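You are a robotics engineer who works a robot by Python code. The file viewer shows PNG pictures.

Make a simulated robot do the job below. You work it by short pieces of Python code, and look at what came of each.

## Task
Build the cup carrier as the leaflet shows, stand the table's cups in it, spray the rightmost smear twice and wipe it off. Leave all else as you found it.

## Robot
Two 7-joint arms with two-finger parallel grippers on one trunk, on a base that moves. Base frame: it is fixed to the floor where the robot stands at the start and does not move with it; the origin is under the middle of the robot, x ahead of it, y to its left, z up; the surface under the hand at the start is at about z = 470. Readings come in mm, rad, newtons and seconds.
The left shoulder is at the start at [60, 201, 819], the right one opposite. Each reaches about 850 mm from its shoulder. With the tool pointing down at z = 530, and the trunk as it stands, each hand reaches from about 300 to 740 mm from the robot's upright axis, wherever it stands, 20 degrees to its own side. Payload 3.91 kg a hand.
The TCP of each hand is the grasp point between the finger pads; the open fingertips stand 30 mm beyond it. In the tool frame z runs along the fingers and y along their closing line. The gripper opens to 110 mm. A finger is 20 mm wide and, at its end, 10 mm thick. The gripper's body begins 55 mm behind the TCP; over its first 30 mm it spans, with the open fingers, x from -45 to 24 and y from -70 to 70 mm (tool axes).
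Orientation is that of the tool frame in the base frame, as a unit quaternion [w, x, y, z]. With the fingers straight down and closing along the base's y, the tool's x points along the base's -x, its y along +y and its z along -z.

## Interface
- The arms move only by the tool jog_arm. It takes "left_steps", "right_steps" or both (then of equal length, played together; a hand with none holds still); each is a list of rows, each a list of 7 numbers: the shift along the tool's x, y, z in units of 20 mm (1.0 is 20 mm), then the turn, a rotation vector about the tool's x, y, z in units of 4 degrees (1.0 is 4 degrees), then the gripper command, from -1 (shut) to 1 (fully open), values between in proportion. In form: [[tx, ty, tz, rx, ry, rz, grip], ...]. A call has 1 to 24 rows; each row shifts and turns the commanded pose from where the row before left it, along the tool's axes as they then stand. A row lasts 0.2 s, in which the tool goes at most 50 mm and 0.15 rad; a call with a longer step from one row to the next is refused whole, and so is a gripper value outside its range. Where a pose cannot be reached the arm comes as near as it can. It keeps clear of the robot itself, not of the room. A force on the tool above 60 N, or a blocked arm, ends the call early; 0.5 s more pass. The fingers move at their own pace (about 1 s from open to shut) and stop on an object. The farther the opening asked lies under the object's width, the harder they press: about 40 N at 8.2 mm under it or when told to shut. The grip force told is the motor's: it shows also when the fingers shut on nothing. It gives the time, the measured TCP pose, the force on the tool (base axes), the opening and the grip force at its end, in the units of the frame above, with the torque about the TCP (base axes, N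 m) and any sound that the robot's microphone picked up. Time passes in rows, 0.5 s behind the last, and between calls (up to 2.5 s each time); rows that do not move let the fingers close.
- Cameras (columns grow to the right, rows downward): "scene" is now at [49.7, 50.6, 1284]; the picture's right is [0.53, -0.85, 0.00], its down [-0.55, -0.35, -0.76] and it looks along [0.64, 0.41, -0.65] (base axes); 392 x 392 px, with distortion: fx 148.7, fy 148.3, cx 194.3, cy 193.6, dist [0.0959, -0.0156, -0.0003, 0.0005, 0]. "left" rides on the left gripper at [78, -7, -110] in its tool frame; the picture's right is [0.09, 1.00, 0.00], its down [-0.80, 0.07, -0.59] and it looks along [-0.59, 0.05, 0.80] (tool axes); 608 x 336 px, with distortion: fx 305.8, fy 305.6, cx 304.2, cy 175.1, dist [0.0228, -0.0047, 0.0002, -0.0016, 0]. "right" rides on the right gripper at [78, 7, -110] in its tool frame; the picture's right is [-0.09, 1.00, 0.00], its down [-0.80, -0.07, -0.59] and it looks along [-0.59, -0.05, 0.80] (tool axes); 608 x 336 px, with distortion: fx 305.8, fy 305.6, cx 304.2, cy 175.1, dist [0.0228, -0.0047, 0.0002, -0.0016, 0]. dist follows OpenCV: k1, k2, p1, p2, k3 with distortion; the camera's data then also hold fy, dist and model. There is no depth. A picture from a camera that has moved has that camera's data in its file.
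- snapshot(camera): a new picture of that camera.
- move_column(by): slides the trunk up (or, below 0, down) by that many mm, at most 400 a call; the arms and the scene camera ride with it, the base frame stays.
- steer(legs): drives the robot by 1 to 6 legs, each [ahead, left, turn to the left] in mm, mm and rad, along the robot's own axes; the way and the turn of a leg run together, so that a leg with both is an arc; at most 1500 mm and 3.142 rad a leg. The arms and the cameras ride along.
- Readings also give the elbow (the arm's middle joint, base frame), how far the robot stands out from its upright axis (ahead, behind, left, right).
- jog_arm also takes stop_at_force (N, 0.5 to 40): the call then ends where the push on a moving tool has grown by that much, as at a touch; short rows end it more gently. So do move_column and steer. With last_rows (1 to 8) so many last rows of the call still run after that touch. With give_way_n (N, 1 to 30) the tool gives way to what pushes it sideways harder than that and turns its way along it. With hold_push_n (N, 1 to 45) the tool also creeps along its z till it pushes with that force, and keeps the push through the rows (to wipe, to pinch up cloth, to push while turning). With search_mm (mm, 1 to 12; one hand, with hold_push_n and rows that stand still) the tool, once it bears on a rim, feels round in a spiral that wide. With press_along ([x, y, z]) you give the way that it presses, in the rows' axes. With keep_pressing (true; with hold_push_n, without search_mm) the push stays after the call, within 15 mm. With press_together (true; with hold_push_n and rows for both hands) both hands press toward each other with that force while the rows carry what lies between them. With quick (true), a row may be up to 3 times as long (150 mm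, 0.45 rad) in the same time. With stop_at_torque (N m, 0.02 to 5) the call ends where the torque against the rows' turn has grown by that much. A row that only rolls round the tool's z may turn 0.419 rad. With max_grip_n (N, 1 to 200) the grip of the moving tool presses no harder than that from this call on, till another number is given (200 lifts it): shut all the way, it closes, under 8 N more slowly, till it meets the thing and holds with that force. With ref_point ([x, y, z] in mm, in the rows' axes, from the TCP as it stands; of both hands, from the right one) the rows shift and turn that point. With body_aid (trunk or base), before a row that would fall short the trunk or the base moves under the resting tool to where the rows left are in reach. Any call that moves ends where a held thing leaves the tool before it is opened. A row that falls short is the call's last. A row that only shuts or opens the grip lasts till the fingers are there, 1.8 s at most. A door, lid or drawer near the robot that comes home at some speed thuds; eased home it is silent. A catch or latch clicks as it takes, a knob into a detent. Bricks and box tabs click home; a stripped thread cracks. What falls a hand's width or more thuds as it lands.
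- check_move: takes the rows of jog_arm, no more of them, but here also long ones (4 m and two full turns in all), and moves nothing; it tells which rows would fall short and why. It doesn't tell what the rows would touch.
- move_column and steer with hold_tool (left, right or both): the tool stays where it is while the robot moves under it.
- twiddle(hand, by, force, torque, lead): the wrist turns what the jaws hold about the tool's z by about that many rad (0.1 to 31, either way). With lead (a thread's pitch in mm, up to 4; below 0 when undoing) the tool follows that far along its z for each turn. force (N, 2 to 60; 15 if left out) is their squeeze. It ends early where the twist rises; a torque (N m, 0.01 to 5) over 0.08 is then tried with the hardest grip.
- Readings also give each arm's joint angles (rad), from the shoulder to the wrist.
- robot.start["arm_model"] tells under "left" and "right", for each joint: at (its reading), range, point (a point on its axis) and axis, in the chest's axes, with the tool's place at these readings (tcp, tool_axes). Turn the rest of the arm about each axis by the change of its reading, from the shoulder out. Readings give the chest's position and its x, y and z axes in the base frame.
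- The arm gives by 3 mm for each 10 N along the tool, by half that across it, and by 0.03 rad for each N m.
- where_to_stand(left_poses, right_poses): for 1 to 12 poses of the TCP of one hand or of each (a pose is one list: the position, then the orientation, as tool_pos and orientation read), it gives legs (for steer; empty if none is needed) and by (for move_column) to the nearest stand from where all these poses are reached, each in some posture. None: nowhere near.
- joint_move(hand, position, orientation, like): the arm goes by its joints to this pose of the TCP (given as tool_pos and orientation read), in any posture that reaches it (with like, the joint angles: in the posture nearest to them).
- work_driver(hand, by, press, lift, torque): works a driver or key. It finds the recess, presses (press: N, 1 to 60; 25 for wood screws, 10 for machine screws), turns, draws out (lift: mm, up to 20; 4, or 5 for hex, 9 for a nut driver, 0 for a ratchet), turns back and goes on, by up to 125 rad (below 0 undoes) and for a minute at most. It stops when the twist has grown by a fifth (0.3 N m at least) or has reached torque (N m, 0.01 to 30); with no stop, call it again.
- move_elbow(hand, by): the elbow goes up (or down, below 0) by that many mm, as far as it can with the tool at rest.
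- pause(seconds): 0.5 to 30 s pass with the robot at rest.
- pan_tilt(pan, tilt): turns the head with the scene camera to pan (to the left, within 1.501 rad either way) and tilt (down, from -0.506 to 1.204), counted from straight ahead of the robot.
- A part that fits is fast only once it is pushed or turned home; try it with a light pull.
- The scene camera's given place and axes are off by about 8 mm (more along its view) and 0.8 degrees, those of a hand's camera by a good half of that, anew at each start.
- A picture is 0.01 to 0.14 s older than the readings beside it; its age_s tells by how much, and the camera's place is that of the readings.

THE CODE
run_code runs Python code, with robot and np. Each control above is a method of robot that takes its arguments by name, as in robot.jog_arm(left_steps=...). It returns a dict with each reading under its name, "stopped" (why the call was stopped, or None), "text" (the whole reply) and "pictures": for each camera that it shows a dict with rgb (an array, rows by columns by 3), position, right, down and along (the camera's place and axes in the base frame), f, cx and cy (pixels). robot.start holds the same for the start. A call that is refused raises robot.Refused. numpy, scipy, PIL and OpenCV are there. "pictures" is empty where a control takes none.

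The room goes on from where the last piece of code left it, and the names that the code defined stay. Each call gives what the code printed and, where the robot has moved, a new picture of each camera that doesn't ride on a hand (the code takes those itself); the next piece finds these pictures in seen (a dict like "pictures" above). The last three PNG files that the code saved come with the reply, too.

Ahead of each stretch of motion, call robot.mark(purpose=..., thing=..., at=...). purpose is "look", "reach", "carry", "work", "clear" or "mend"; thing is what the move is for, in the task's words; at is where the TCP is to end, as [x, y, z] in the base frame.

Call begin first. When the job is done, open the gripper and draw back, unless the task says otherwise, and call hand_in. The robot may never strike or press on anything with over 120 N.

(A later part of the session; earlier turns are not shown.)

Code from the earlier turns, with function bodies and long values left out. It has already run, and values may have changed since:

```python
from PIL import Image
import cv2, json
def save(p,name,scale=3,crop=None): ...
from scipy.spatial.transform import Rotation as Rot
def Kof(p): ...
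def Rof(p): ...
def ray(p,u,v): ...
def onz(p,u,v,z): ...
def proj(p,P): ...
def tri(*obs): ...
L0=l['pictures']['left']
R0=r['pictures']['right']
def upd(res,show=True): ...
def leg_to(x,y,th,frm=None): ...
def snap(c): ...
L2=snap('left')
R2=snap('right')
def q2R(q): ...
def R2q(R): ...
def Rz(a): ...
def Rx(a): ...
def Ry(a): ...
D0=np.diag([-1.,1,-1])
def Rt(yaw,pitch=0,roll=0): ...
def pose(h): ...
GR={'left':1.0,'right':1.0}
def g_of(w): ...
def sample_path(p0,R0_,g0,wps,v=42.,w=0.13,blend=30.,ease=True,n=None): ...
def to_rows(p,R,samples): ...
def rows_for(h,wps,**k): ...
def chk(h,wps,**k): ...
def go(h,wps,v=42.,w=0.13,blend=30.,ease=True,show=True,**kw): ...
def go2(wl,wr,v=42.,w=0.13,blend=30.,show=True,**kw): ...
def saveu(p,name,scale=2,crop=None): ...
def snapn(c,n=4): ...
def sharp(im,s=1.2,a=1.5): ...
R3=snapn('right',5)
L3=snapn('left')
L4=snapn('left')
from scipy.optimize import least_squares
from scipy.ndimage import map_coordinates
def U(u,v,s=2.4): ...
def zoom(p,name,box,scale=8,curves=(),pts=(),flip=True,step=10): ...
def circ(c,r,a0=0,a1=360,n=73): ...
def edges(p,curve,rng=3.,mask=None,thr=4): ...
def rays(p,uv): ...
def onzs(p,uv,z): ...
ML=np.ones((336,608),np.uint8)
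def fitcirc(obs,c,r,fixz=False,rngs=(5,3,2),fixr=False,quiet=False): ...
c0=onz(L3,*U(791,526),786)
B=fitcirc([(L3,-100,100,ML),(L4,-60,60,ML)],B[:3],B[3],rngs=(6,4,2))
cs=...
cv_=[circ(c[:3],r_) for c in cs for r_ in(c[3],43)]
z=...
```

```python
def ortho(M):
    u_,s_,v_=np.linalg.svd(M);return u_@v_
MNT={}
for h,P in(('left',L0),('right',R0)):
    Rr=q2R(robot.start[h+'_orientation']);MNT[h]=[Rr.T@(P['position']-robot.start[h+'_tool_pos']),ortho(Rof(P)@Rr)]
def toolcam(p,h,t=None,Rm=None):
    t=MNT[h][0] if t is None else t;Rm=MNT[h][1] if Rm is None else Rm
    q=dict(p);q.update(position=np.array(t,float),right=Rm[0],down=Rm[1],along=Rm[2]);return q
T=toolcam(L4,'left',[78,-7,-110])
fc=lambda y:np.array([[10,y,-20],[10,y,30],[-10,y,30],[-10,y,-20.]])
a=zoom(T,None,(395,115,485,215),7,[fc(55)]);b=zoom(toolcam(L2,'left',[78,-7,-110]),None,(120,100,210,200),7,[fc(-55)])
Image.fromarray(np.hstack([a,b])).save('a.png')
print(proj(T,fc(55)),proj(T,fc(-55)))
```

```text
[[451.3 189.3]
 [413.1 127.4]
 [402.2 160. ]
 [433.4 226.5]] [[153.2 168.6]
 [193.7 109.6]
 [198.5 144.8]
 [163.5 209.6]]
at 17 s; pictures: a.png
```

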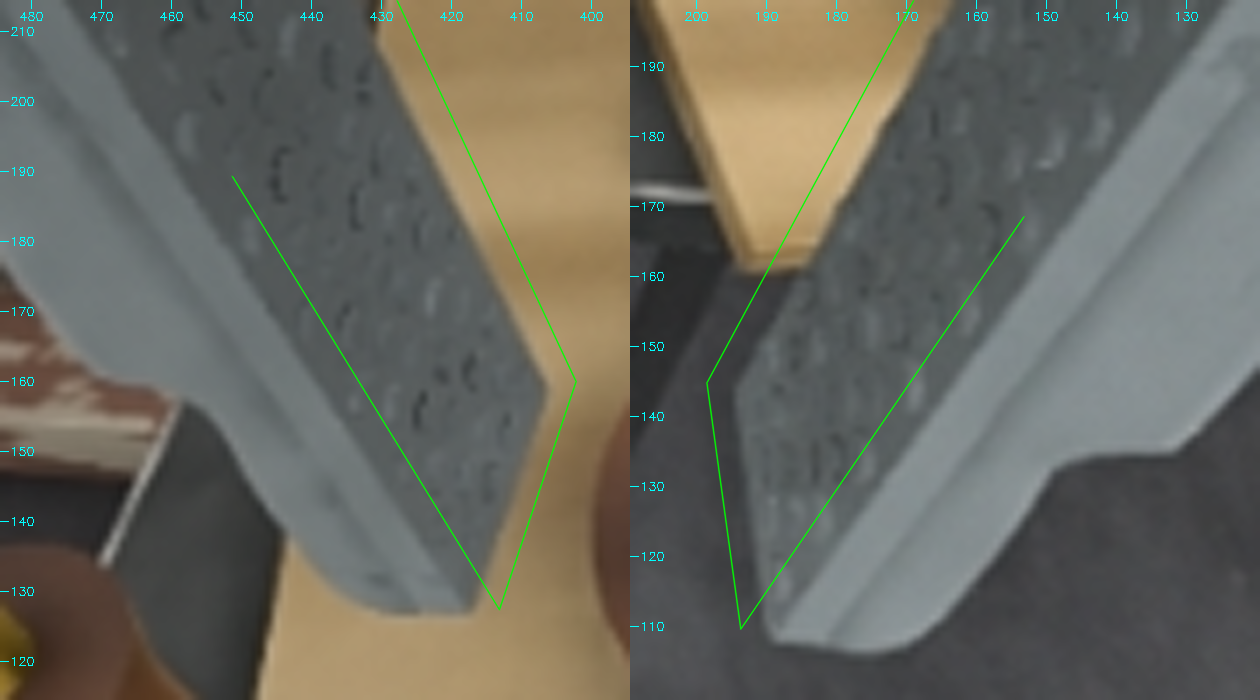

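```python
a5=np.radians(5.0)
def nominal(sg):
    al=np.radians(36.5)
    M=np.array([[0,1,0],[-np.cos(al),0,-np.sin(al)],[-np.sin(al),0,np.cos(al)]])@Rz(sg*a5).T
    return [np.array([78.,sg*6.8,-110.]),M]
with np.printoptions(precision=4): print(nominal(-1)[1],MNT['left'][1],nominal(1)[1],MNT['right'][1])
MNT={'left':nominal(-1),'right':nominal(1)}
CAL={'left':np.zeros(6),'right':np.zeros(6),'scene':np.zeros(6)}
def cor(p,h,c=None):
    c=CAL[h] if c is None else c;R=ortho(Rof(p));q=dict(p);R2_=Rot.from_rotvec(np.radians(c[3:])).as_matrix()@R
    q.update(position=np.array(p['position'])+R.T@c[:3],right=R2_[0],down=R2_[1],along=R2_[2]);return q
def tcp_of(p,h):
    R=ortho(Rof(p)).T@MNT[h][1];return np.array(p['position'])-R@MNT[h][0],R
FP={'left':[([10,55,30],(416.8,126.6)),([-10,55,30],(405.9,159.0)),([10,-55,30],(189.4,107.8)),([-10,-55,30],(194.3,143.3))]}
def fres(h,c):
    T=cor(toolcam(L4,h),h,c);return (proj(T,[a for a,_ in FP[h]])-np.array([b for _,b in FP[h]])).ravel()
PR=np.array([3,3,5,.35,.35,.35])
s=least_squares(lambda c:np.r_[fres('left',c)/.6,c/PR],np.zeros(6));CAL['left']=s.x;print(np.round(s.x,2).tolist(),fres('left',s.x))
T=toolcam(R0,'right')
a=zoom(T,None,(395,95,485,195),7,[fc(55)]);b=zoom(T,None,(130,115,220,215),7,[fc(-55)])
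Image.fromarray(np.hstack([a,b])).save('a.png')
T=toolcam(R3,'right')
a=zoom(T,None,(395,95,485,195),7,[fc(55)]);b=zoom(T,None,(130,115,220,215),7,[fc(-55)])
Image.fromarray(np.hstack([a,b])).save('b.png')
print(tcp_of(L3,'left')[0],tcp_of(L4,'left')[0],tcp_of(R3,'right')[0],tcp_of(L2,'left')[0],tcp_of(R2,'right')[0])
```

```text
[[ 0.0872  0.9962  0.    ]
 [-0.8008  0.0701 -0.5948]
 [-0.5926  0.0518  0.8039]] [[ 0.0882  0.9961 -0.0014]
 [-0.8014  0.0701 -0.5941]
 [-0.5916  0.0536  0.8044]] [[-0.0872  0.9962  0.    ]
 [-0.8008 -0.0701 -0.5948]
 [-0.5926 -0.0518  0.8039]] [[-0.0878  0.9961 -0.002 ]
 [-0.7991 -0.0716 -0.597 ]
 [-0.5948 -0.0508  0.8023]]
[0.17, -0.5, 5.42, 0.09, -0.01, 0.04] [ 0.2 -0.7 -0.5  0.7 -0.1 -0.5  0.4  0.6]
[ 543.8 1443.   953.6] [ 693.8 1424.6  930.6] [ 686.1 1087.2 1013.2] [ 363.3 1695.7  970.7] [ 577.7 1189.   981.3]
at 17 s; pictures: a.png, b.png
```

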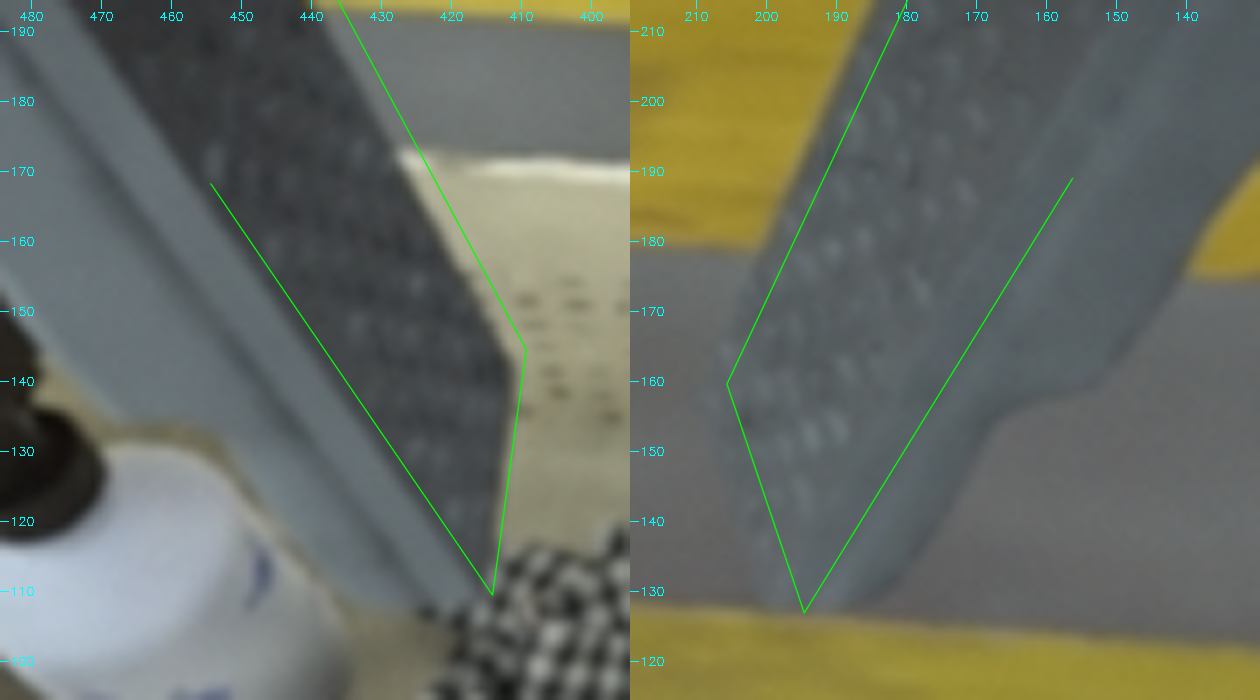

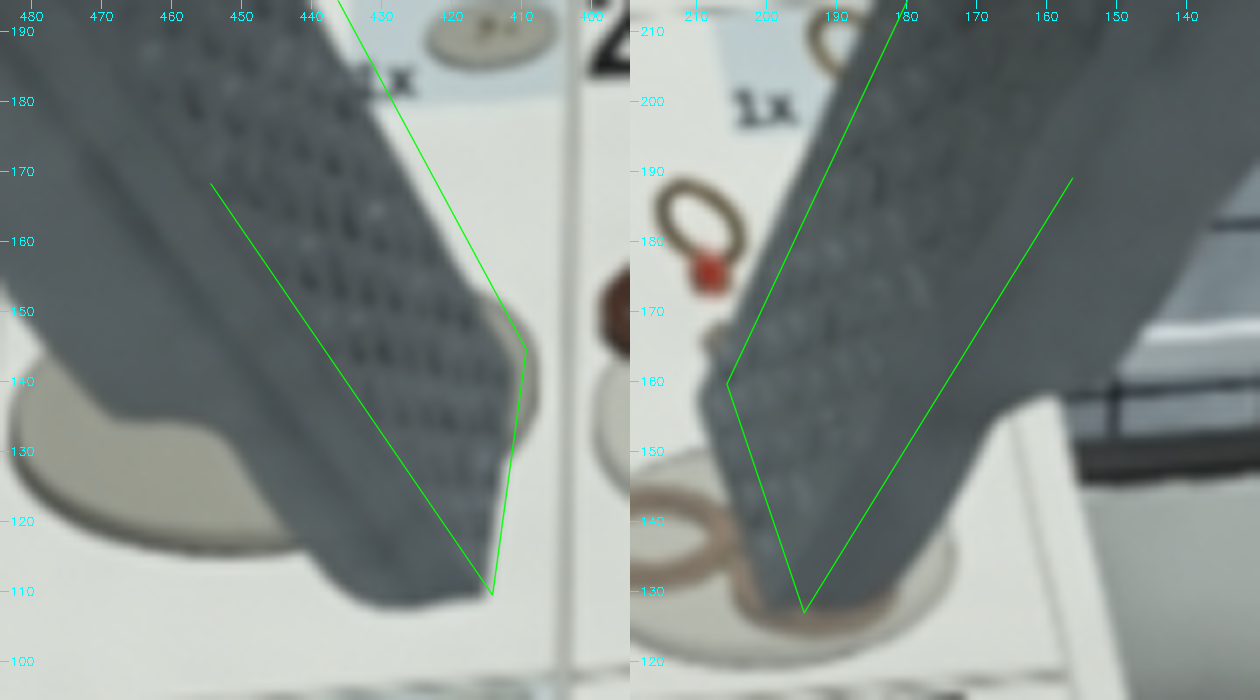

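```python
FP['right']=[([10,55,30],(415.3,109)),([-10,55,30],(411.3,142.5)),([10,-55,30],(199.6,127.4)),([-10,-55,30],(209.8,158))]
s=least_squares(lambda c:np.r_[fres('right',c)/.6,c/PR],np.zeros(6));CAL['right']=s.x;print(np.round(s.x,2).tolist(),fres('right',s.x))
l3,l4=cor(L3,'left'),cor(L4,'left')
B=fitcirc([(l3,-100,100,ML),(l4,-60,60,ML)],[598,1413,781.7],99.6,rngs=(4,2))
zh=785.4
cs=[fitcirc([(l4,0,360,ML)],onz(l4,u_,v_,zh),31,fixz=True,rngs=(3,2,1.5)) for (u_,v_) in[(354,143),(254,154),(312,210)]]
mid=(cs[0][:3]+cs[1][:3])/2;d=cs[0]-cs[1];yawh=np.arctan2(d[1],d[0])-np.pi/2;print(mid,np.degrees(yawh))
grasp=mid+[0,0,30-9]
chk('left',[(grasp+[0,0,35],Rt(yawh)),(grasp,Rt(yawh))])
robot.mark(purpose="reach",thing="three-ring holder",at=list(map(float,grasp)))
go('left',[(grasp+[0,0,32],Rt(yawh),g_of(62))],v=30)
L5=snapn('left',3);l5=cor(L5,'left');print(tcp_of(L5,'left')[0])
zoom(l5,'a.png',(100,0,500,240),3.4,[circ(c[:3],r_) for c in cs for r_ in(c[3],43)],step=20)
```

```text
[-1.36, 0.46, -2.5, 0.12, 0.11, -0.2] [ 0.2 -0.5 -0.5  0.6 -0.1 -0.8  0.3  0.7]
circle [598.16, 1412.75, 782.25, 99.51] n [55, 38] med 0.17
circle [773.36, 1467.19, 785.4, 31.29] n [113] med 0.17
circle [777.18, 1370.17, 785.4, 31.35] n [119] med 0.2
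circle [859.21, 1421.64, 785.4, 30.86] n [49] med 0.29
[ 775.3 1418.7  785.4] 2.251330767156155
5 every row is in reach
stopped: None
  left [773.4, 1420.0, 838.6] [0.001, -0.02, 1.0, -0.003] F [-0.1, 0.0, -0.4] T [0.0, 0.0, -0.02] w 61.5 0.1
  right [687.3, 1087.3, 1013.8] [0.348, 0.077, 0.934, -0.029] F [0.4, -0.7, -1.4] T [-0.02, 0.01, 0.01] w 110.0 0.0
  base [137.6, 1253.3, -0.166] chest [138.7, 1256.8, 819.5] t 18.6
  > left joints allow a turn about the tool's z of: [3.491, -2.618]
[ 774.1 1419.4  838.7]
at 19 s; pictures: scene, a.png
```

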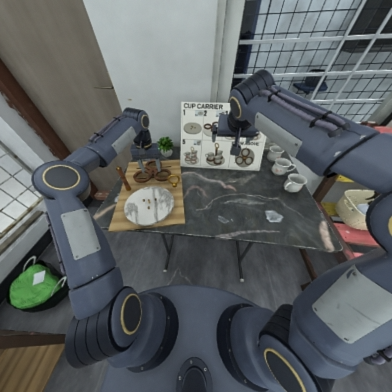

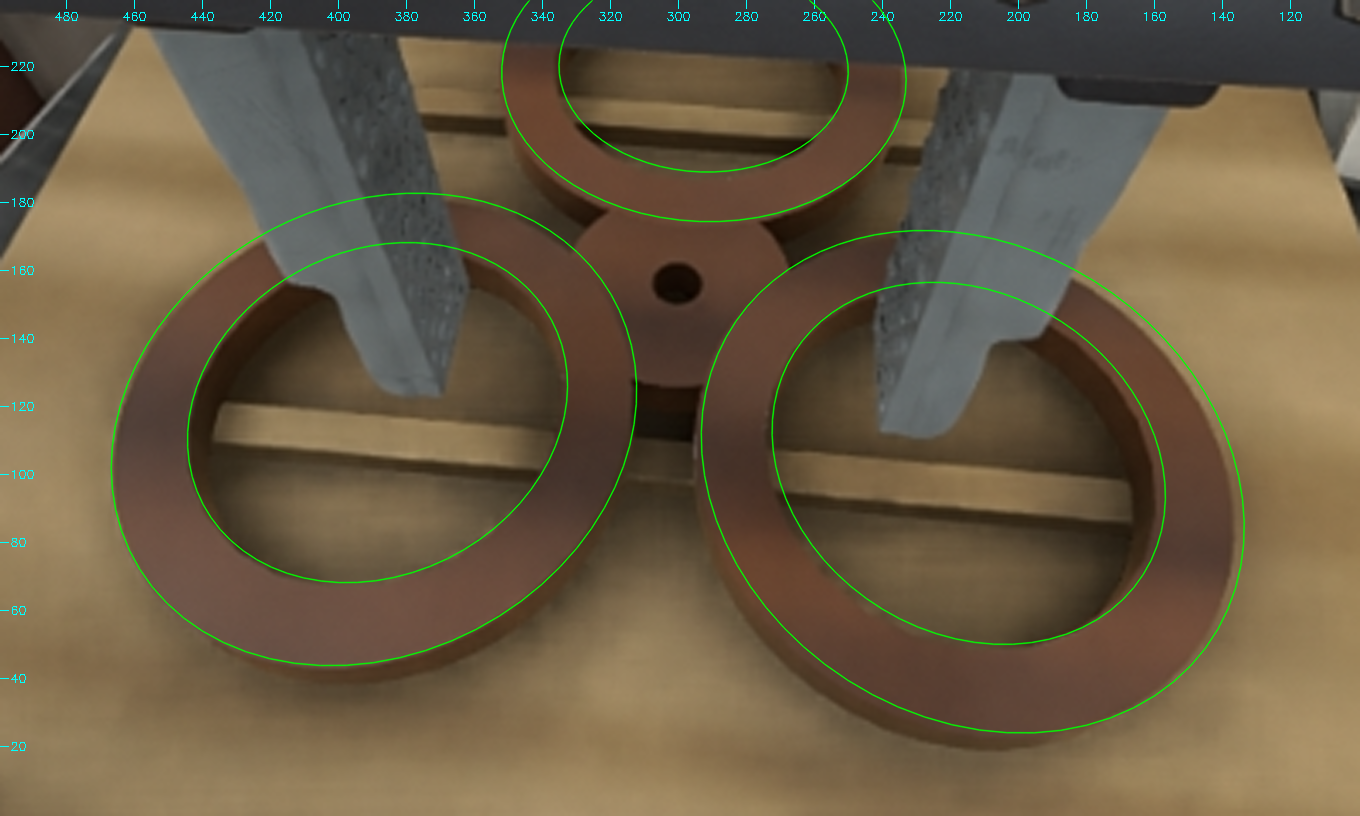

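```python
def fmask(h,wd):
    T=cor(toolcam(L4,h),h);M=np.ones((336,608),np.uint8)
    for sg in(1,-1):
        for pts_ in([[x,sg*(wd/2+y),z] for x in(-11.5,11.5) for y,z in((-1.5,31.5),(11.5,31.5),(-1.5,-50),(12,-50))],[[x,sg*(wd/2+y),z] for x in(-12,12) for y,z in((0,8),(19,8),(0,-50),(19,-50))]):
            cv2.fillConvexPoly(M,cv2.convexHull(proj(T,pts_).astype(np.int32)),0)
    e=(203,234) if h=='left' else (229,194)
    cv2.fillPoly(M,[np.array([[0,e[0]],[607,e[1]],[607,335],[0,335]],np.int32)],0);return M
M5=fmask('left',61.5)
cs2=[fitcirc([(l4,0,360,ML),(l5,0,360,M5)],c[:3],31.3,rngs=(4,2,1.5)) for c in cs[:2]]
for c in cs2:
    for z in (773,775,777): fitcirc([(l4,-50,50,ML),(l5,-90,90,M5)],[c[0],c[1],z],c[3],fixz=True,fixr=True,rngs=(2.5,1.5))
hole=fitcirc([(l4,0,360,ML),(l5,0,360,M5)],onz(l5,300.3,156,784),4.5,rngs=(2,1.5))
print(tri((l4,306.7,174.2),(l5,300.3,156)))
```

```text
circle [772.86, 1467.05, 786.03, 31.16] n [113, 76] med 0.21
circle [774.07, 1371.4, 790.3, 30.74] n [118, 43] med 0.19
circle [775.39, 1467.55, 773.0, 31.16] n [33, 15] med 0.24
circle [773.86, 1466.9, 775.0, 31.16] n [33, 18] med 0.27
circle [772.37, 1467.2, 777.0, 31.16] n [33, 14] med 0.29
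circle [772.67, 1371.68, 773.0, 30.74] n [30, 15] med 0.64
circle [777.84, 1371.09, 775.0, 30.74] n [29, 22] med 0.41
circle [776.66, 1370.83, 777.0, 30.74] n [31, 15] med 0.33
circle [795.18, 1419.93, 796.18, 4.16] n [120, 120] med 0.14
(array([ 794.5, 1419.8,  797.1]), [0.3, 0.3])
at 19 s; pictures: none, as the robot has not moved
```

```python
def grip(h,w=None,n=1,show=True,**kw):
    g=-1. if w is None else g_of(w);GR[h]=g
    return upd(robot.jog_arm(**{h+'_steps':[[0,0,0,0,0,0,g]]*n},**kw),show)
grasp=np.array([774.6,1419.1,808.3])
res=go('left',[(grasp,Rt(yawh),g_of(52))],v=12,stop_at_force=4)
if not res['stopped']:
    grip('left',max_grip_n=30)
L6=snapn('left',3);l6=cor(L6,'left');print(tcp_of(L6,'left')[0])
zoom(l6,'a.png',(100,0,500,240),3.4,[circ(c[:3],r_) for c in cs for r_ in(c[3],43)],step=20)
```

```text
stopped: None
  left [774.9, 1417.5, 807.6] [0.0, -0.019, 1.0, 0.002] F [-0.4, -0.2, -0.2] T [0.01, 0.04, -0.03] w 53.6 0.1
  right [687.4, 1087.3, 1013.7] [0.348, 0.078, 0.934, -0.029] F [-0.1, 0.2, 0.3] T [0.01, 0.03, 0.0] w 110.0 0.0
  base [137.6, 1253.3, -0.166] chest [138.6, 1256.8, 819.5] t 20.2
  > left joints allow a turn about the tool's z of: [3.491, -2.618]
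stopped: None
  left [775.2, 1417.4, 808.0] [-0.002, -0.02, 1.0, 0.001] F [1.2, -1.0, 2.5] T [0.02, 0.0, -0.01] w 36.3 28.1
  right [687.2, 1087.2, 1013.8] [0.348, 0.078, 0.934, -0.029] F [-0.1, 0.4, 0.1] T [0.0, 0.02, 0.02] w 110.0 0.2
  base [137.6, 1253.3, -0.166] chest [138.5, 1256.8, 819.6] t 21.6
  > left joints allow a turn about the tool's z of: [3.491, -2.618]
[ 774.5 1418.2  809.8]
at 22 s; pictures: scene, a.png
```

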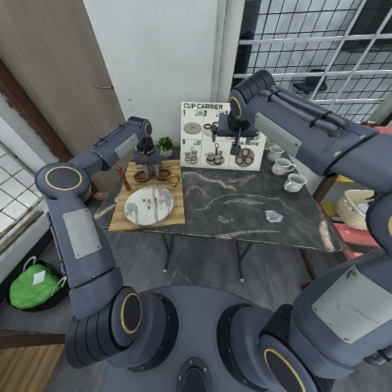

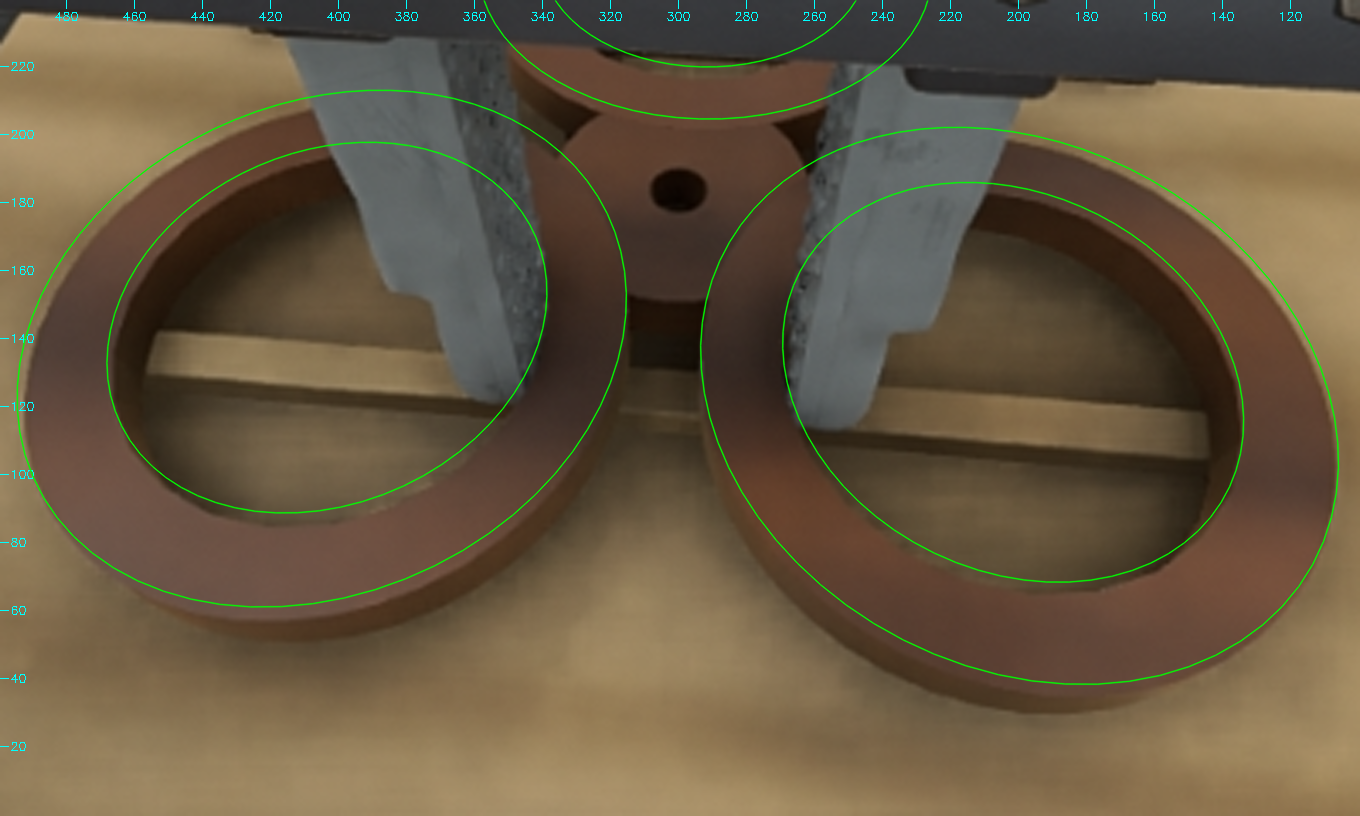

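```python
zb=770
pf=fitcirc([(l3,120,270,ML),(l4,170,300,ML)],[696,1528,zb],12.5,rngs=(4,2,1.5))
for z in (880,885,890,895,900): print(z,onz(l4,488,118.5,z),onz(l4,497,127.8,z))
rf=fitcirc([(l3,90,220,ML),(l4,70,200,ML)],[705,1309,zb],12.5,rngs=(4,2,1.5))
zoom(l4,'a.png',(105,60,215,135),10,[circ(rf[:3],rf[3])])
zoom(l3,'b.png',(165,180,240,230),12,[circ(rf[:3],rf[3])])
```

```text
circle [696.24, 1526.16, 769.67, 12.17] n [33, 27] med 0.38
880 [ 703.3 1527.2  880. ] [ 709.7 1533.9  880. ]
885 [ 700.6 1524.   885. ] [ 706.8 1530.5  885. ]
890 [ 697.9 1520.9  890. ] [ 703.9 1527.2  890. ]
895 [ 695.2 1517.8  895. ] [ 700.9 1523.9  895. ]
900 [ 692.4 1514.7  900. ] [ 698.  1520.6  900. ]
circle [706.28, 1312.38, 769.98, 10.38] n [43, 43] med 0.16
at 22 s; pictures: a.png, b.png
```

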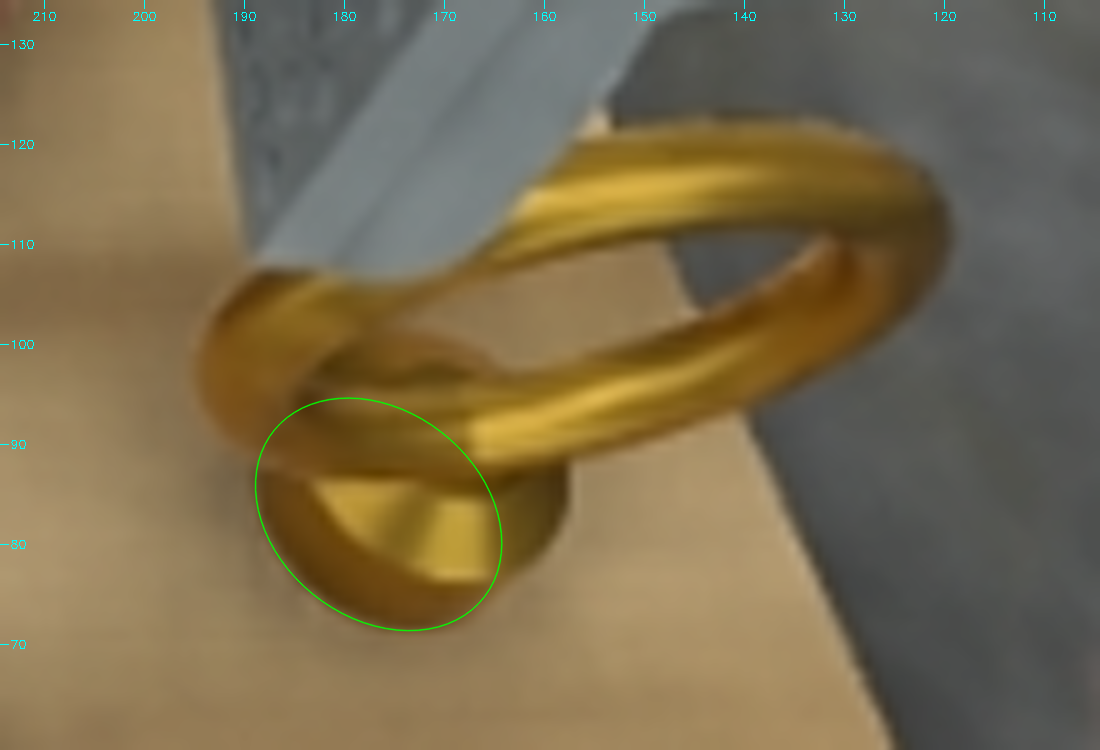

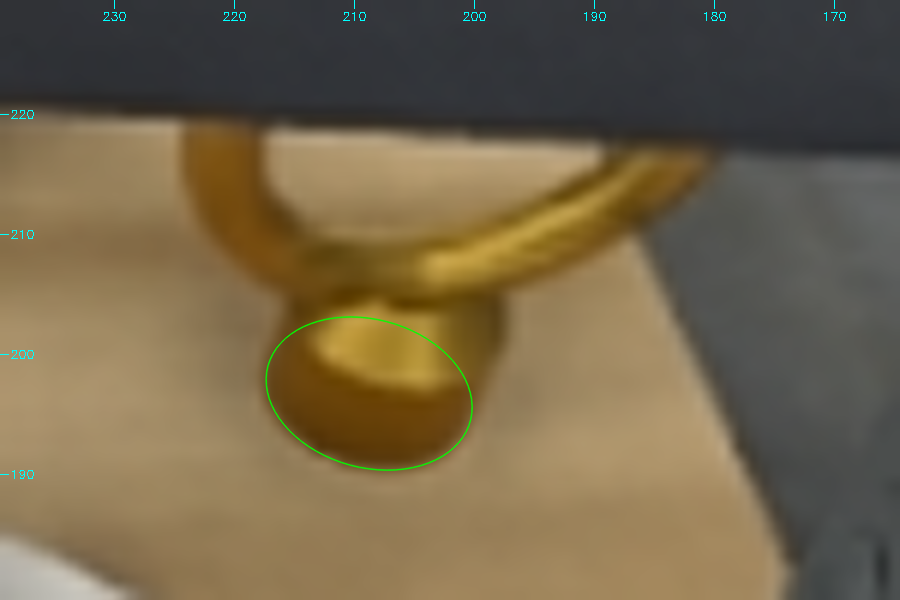

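```python
robot.mark(purpose="carry",thing="three-ring holder",at=[570.,1412.,813.])
go('left',[([775,1410,900],None),([665,1400,900],None),([618,1413,858],Rt(np.radians(1.7)))],v=30)
L7=snapn('left',3);l7=cor(L7,'left');print(tcp_of(L7,'left')[0])
zoom(l7,'a.png',(100,0,500,240),3.4,[circ(B[:3],B[3]),circ(B[:3],4),circ(B[:3]+[0,0,20],4)],step=20)
```

```text
stopped: None
  left [616.7, 1410.0, 859.6] [-0.001, -0.016, 1.0, 0.002] F [0.0, -0.5, -0.6] T [0.02, 0.01, -0.01] w 36.3 27.7
  right [687.4, 1087.2, 1013.7] [0.348, 0.078, 0.934, -0.029] F [0.4, 0.1, 0.8] T [0.0, 0.02, -0.01] w 110.0 0.0
  base [137.6, 1253.3, -0.166] chest [138.2, 1256.9, 820.3] t 24.0
  > left joints allow a turn about the tool's z of: [4.014, -2.443]
[ 617.3 1410.6  860.3]
at 24 s; pictures: scene, a.png
```

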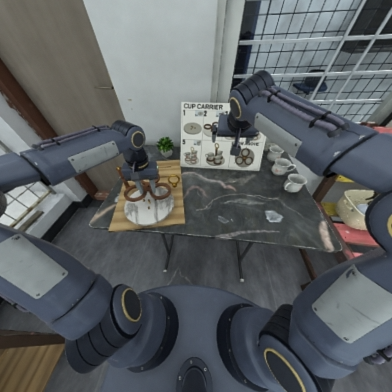

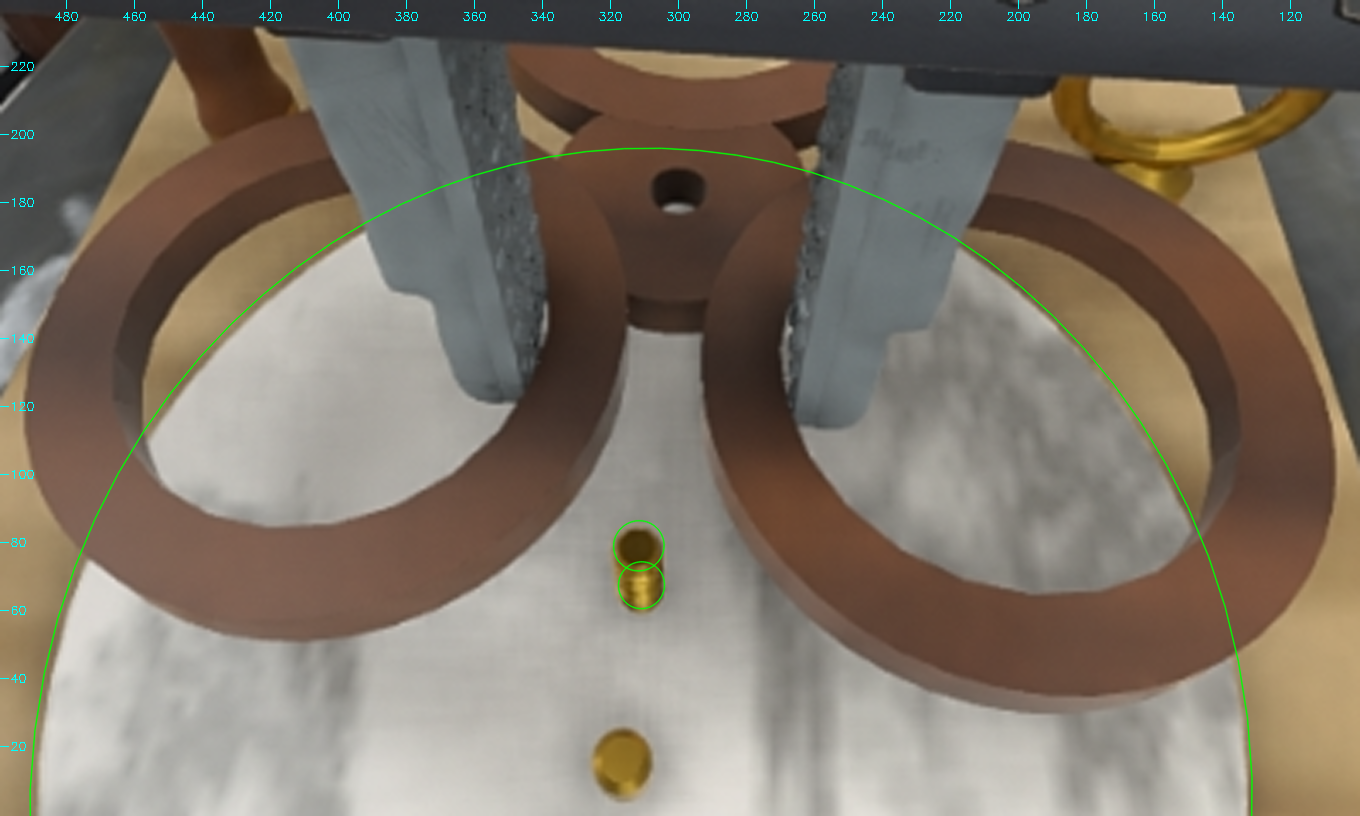

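```python
def flat(p,h):
    # camera in a tool-fixed frame with z up (x = -tool x, y = tool y, z = -tool z)
    T=cor(toolcam(p,h),h);q=dict(T);q.update(position=D0@T['position'],right=D0@T['right'],down=D0@T['down'],along=D0@T['along']);return q
f7=flat(L7,'left');M7=fmask('left',36.3)
for z in(-22,-24):
    a=fitcirc([(f7,0,360,M7)],[0,48.5,z],31.2,fixz=True,rngs=(3,2,1.5));b=fitcirc([(f7,0,360,M7)],[0,-48.5,z],31.2,fixz=True,rngs=(3,2,1.5))
    hh=fitcirc([(f7,0,360,None)],onz(f7,300,183.5,z),4.5,fixz=True,rngs=(2,1.5));print(z,np.linalg.norm(a[:2]-b[:2]),np.degrees(np.arctan2(*(a-b)[[1,0]]))-90)
B7=fitcirc([(l7,30,50,M7),(l7,70,110,M7),(l7,-110,-80,M7),(l7,-55,-35,M7)],B[:3],B[3],fixr=True,rngs=(3,2))
print('stud top',onz(l7,311.8,78.5,B7[2]+18),'stud foot',onz(l7,311,66.3,B7[2]),'pin',onz(l7,316.3,13.5,B7[2]))
zoom(l7,'a.png',(285,45,340,100),14,step=5)
```

```text
circle [-2.67, 46.84, -22.0, 30.18] n [68] med 0.1
circle [-2.08, -46.84, -22.0, 30.64] n [72] med 0.09
circle [24.78, 0.14, -22.0, 4.28] n [106] med 0.17
-22 93.68637566990769 0.3616335643527293
circle [-1.48, 47.65, -24.0, 30.68] n [70] med 0.08
circle [-0.93, -47.48, -24.0, 31.12] n [72] med 0.09
circle [26.46, 0.25, -24.0, 4.3] n [101] med 0.17
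-24 95.13335272182016 0.33177772330374466
circle [598.14, 1412.41, 779.87, 99.51] n [0, 9, 4, 6] med 0.09
stud top [ 599.3 1413.1  797.9] stud foot [ 598.2 1412.9  779.9] pin [ 570.1 1412.   779.9]
at 24 s; pictures: a.png
```

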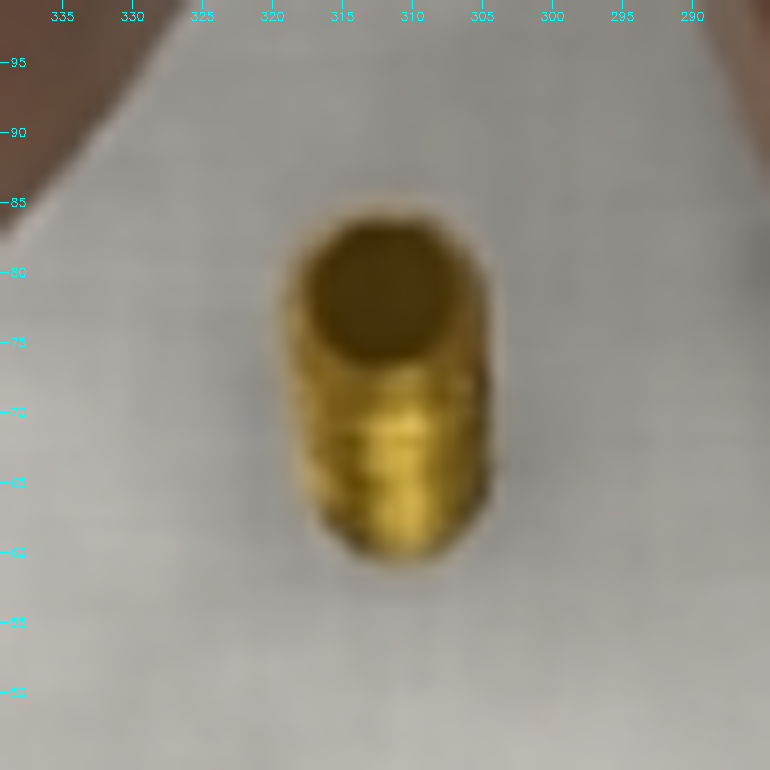

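```python
def rel(h,d,R=None,g=None,**k):
    p_,R_=pose(h);return go(h,[(p_+np.array(d,float),R,g)],**k)
rel('left',[-46.7,1.2,-19],Rt(np.radians(1.5)),v=20)
L8=snapn('left',3);l8=cor(L8,'left');t8,R8=tcp_of(L8,'left');print(t8,'hole',t8+R8@D0@[27.8,0.3,-25.7])
zoom(l8,'a.png',(100,0,500,240),3.4,[circ(B7[:3],B7[3]),circ([598.3,1412.9,801],4),circ([570.1,1412,779.9],4.7)],step=20)
```

```text
stopped: None
  left [569.4, 1412.9, 838.7] [0.002, -0.011, 1.0, -0.003] F [0.0, 0.4, -0.8] T [0.01, 0.02, 0.01] w 36.3 27.7
  right [687.4, 1087.4, 1013.8] [0.348, 0.077, 0.934, -0.029] F [0.6, 0.3, 0.1] T [0.0, -0.01, -0.01] w 110.0 0.0
  base [137.6, 1253.3, -0.166] chest [138.1, 1257.0, 820.3] t 25.3
  > left joints allow a turn about the tool's z of: [4.189, -2.443]
[ 569.4 1414.3  839.9] hole [ 597.3 1415.1  814.3]
at 25 s; pictures: scene, a.png
```

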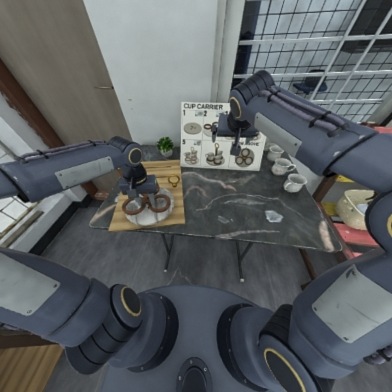

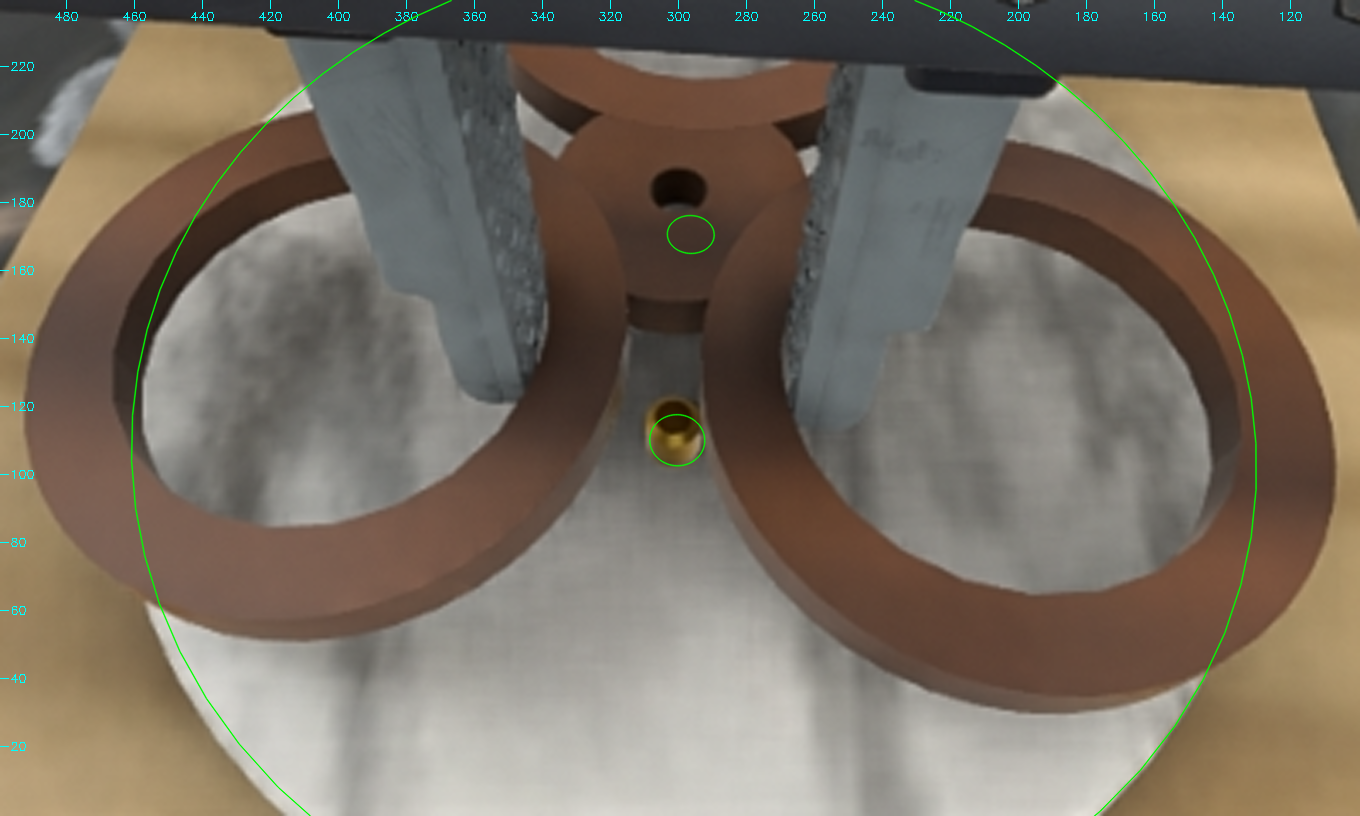

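```python
B8=fitcirc([(l8,118,152,None),(l8,-155,-135,None),(l8,50,53,None),(l8,-50,-46,None)],B7[:3],B7[3],fixr=True,rngs=(3,2))
print('pin',onz(l8,301.3,109.8,B8[2]))
res=go('left',[(pose('left')[0]+[0.9,-1.5,-0.5],None),(pose('left')[0]+[0.9,-1.5,-28],None)],v=2.5,blend=0,ease=False,stop_at_force=3)
L9=snapn('left',3);l9=cor(L9,'left');t9,R9=tcp_of(L9,'left');print(t9,'hole',t9+R9@D0@[27.8,0.3,-25.7])
zoom(l9,'a.png',(100,0,500,240),3.4,[circ(B7[:3],B7[3]),circ([598.3,1412.9,801],4),circ([570.1,1412,779.9],4.7)],step=20)
```

```text
circle [598.6, 1411.56, 778.63, 99.51] n [2, 2, 10, 9] med 0.57
pin [ 570.4 1412.6  778.6]
stopped: stopped in row 3 (left hand): the force on the tool changed by as much as was asked; the commanded pose now lies on the row's line, as far along as the tool got
  left [571.5, 1412.1, 837.9] [0.003, -0.01, 1.0, -0.003] F [0.7, 0.6, 0.0] T [0.0, -0.01, 0.01] w 36.3 27.7
  right [687.4, 1087.2, 1013.6] [0.348, 0.078, 0.934, -0.029] F [0.5, 0.1, 0.0] T [-0.01, -0.01, -0.01] w 110.0 0.0
  base [137.6, 1253.3, -0.166] chest [138.1, 1256.9, 820.4] t 26.3
  > left joints allow a turn about the tool's z of: [4.189, -2.443]
  > stopped in row 3 (left hand): the force on the tool changed by as much as was asked; the commanded pose now lies on the row's line, as far along as the tool got
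[ 570.8 1412.9  838.2] hole [ 598.7 1413.7  812.6]
at 26 s; pictures: scene, a.png
```

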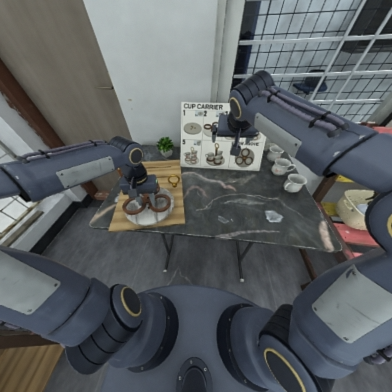

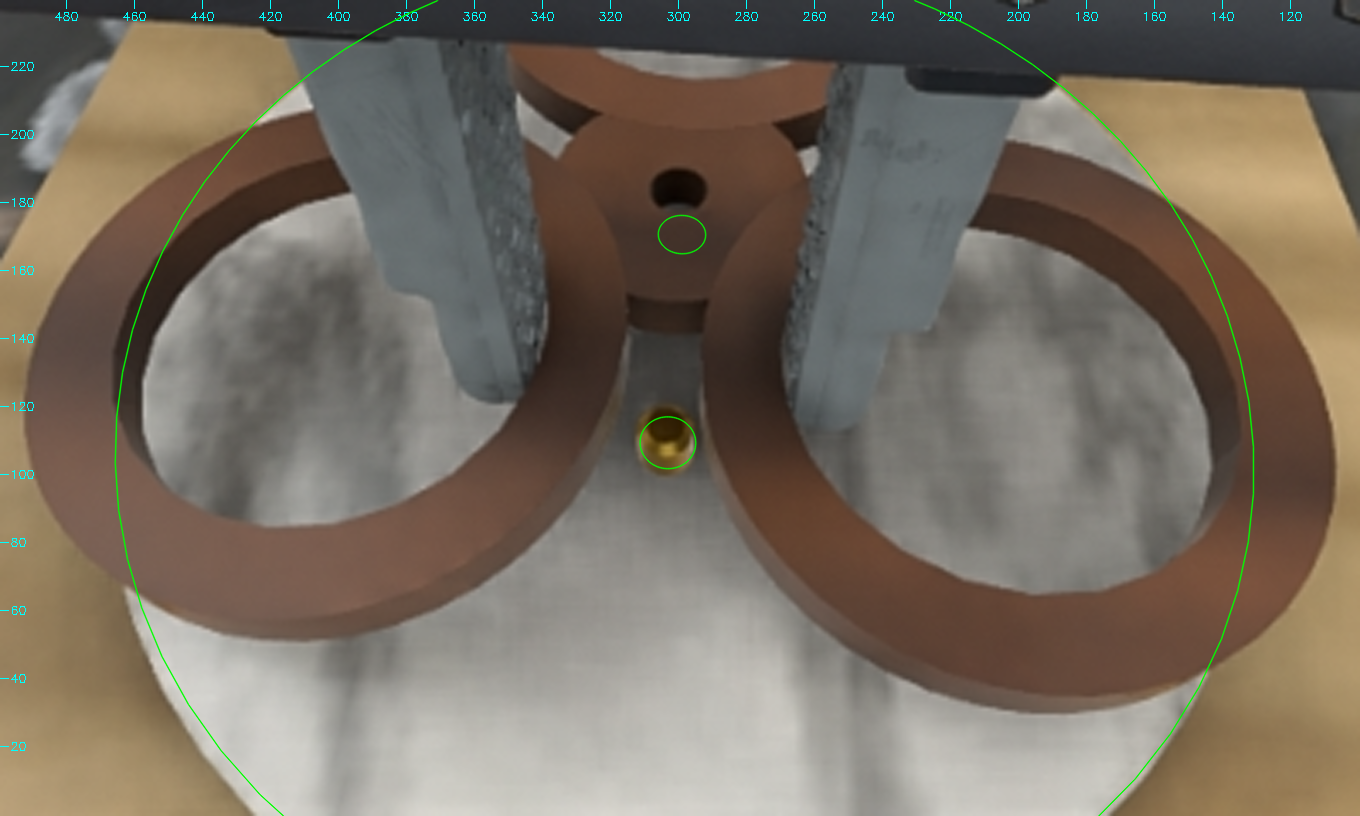

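```python
f9=flat(L9,'left')
for z in(-56,-58,-60): print(z,onz(f9,303.6,108.2,z))
b=fitcirc([(f9,118,150,None),(f9,-155,-122,None),(f9,50,53,None),(f9,-50,-46,None)],[27.5,0,-59],99.5,fixr=True,rngs=(4,2))
zoom(f9,'a.png',(270,85,340,200),8,[circ([-.3,0,-58],4.7),circ([27.8,.3,-25.7],4.4),circ([27.8,.3,-35.7],4.4),circ([27.8,.3,-35.7],21)],step=5)
```

```text
-56 [ -2.8  -0.4 -56. ]
-58 [ -1.9  -0.3 -58. ]
-60 [ -1.   -0.2 -60. ]
circle [25.55, 0.19, -57.75, 99.5] n [6, 4, 6, 6] med 0.19
at 26 s; pictures: a.png
```

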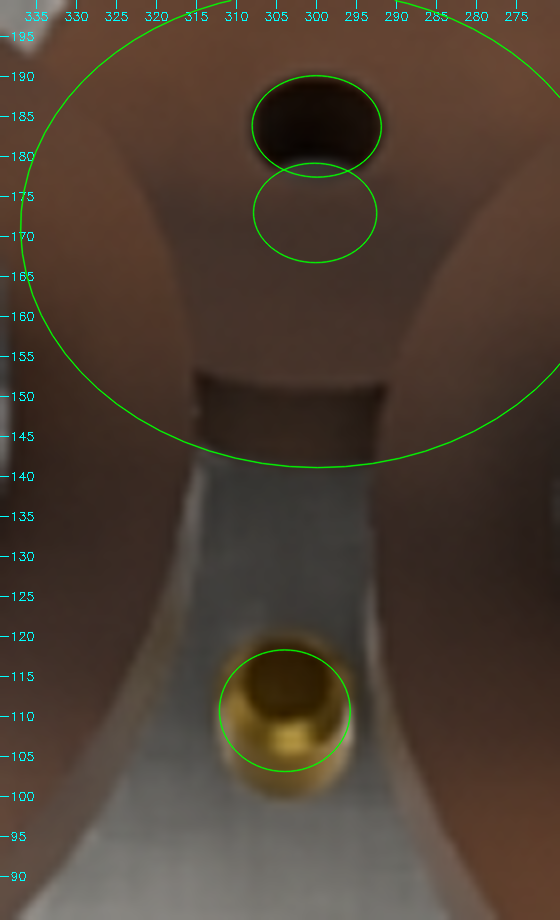

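```python
def jog(h,rows,show=True,**kw):
    GR[h]=rows[-1][6];return upd(robot.jog_arm(**{h+'_steps':[[float(x) for x in r_] for r_ in rows]},**kw),show)
def trow(h,d=(0,0,0),rv=(0,0,0),g=None):
    R=pose(h)[1];return list(R.T@np.array(d,float)/20)+list(R.T@np.array(rv,float)/4)+[GR[h] if g is None else g]
jog('left',[trow('left',[-1.7,0,0])],show=False)
jog('left',[trow('left')]*10,hold_push_n=6,search_mm=3)
L10=snapn('left',3);l10=cor(L10,'left');t9,R9=tcp_of(L10,'left');print(t9,'hole',t9+R9@D0@[27.8,0.3,-25.7])
zoom(l10,'a.png',(100,0,500,240),3.4,step=20)
```

```text
stopped: None
  left [569.7, 1414.7, 816.0] [0.006, -0.014, 1.0, -0.003] F [4.0, -0.3, 6.5] T [-0.25, -0.13, -0.28] w 35.9 27.0
  right [687.3, 1087.0, 1013.7] [0.348, 0.078, 0.934, -0.029] F [0.2, 0.1, 0.3] T [0.01, 0.0, 0.01] w 110.0 0.2
  base [137.6, 1253.3, -0.166] chest [137.7, 1256.9, 818.9] t 46.0
  > left joints allow a turn about the tool's z of: [4.189, -2.443]
  > the left tool went since the first touch: [-0.9, 1.7, -1.1]
[ 569.3 1414.1  814.7] hole [ 597.4 1415.2  789.3]
at 46 s; pictures: scene, a.png
```

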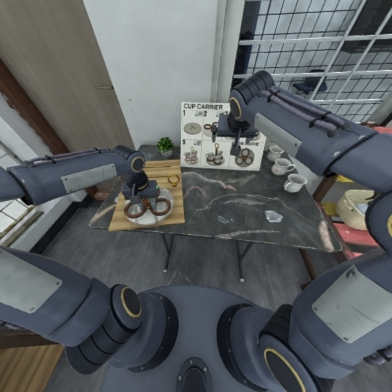

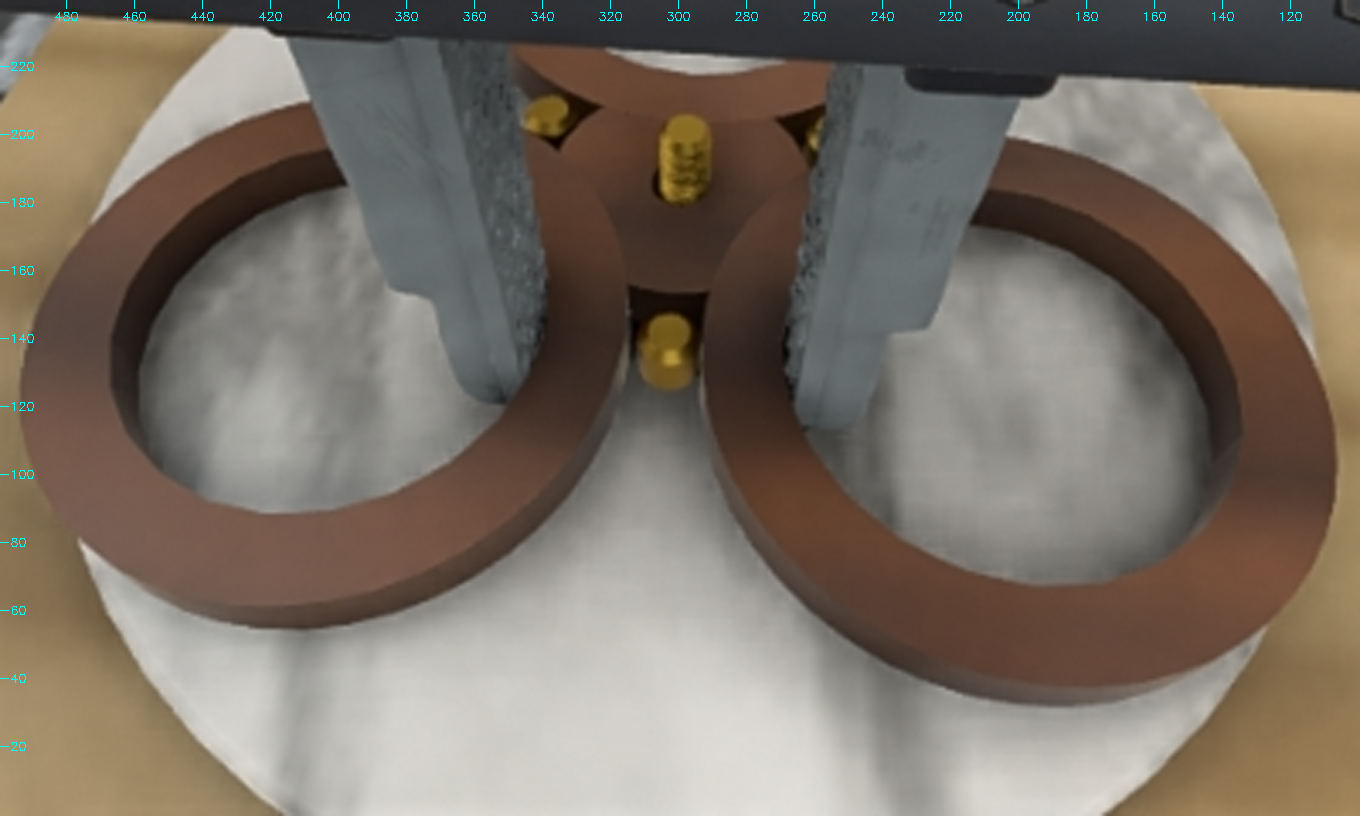

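```python
robot.mark(purpose="clear",thing="three-ring holder",at=[570.,1414.,860.])
grip('left',56,show=False)
robot.mark(purpose="reach",thing="post",at=[697.,1525.,865.])
go('left',[([570,1415,880],None),([610,1480,945],Rt(0)),([668,1525,945],Rt(0))],v=35)
L11=snapn('left',3);l11=cor(L11,'left');print(tcp_of(L11,'left')[0])
zoom(l11,'a.png',(0,0,500,240),2.8,[circ(pf[:3],pf[3]),circ([*pf[:2],886],12)],step=20)
zoom(l11,'b.png',(260,70,345,185),8,step=5)
```

```text
stopped: None
  left [668.6, 1522.9, 939.8] [-0.002, 0.003, 1.0, -0.001] F [-0.3, 0.3, 0.1] T [0.01, -0.03, 0.02] w 56.2 0.1
  right [687.3, 1087.5, 1013.8] [0.348, 0.077, 0.934, -0.028] F [0.9, 0.5, -0.1] T [-0.01, 0.01, -0.01] w 110.0 0.0
  base [137.6, 1253.3, -0.166] chest [138.4, 1257.2, 819.1] t 49.2
  > left joints allow a turn about the tool's z of: [3.316, -2.793]
[ 668.8 1524.4  939.9]
at 49 s; pictures: scene, a.png, b.png
```

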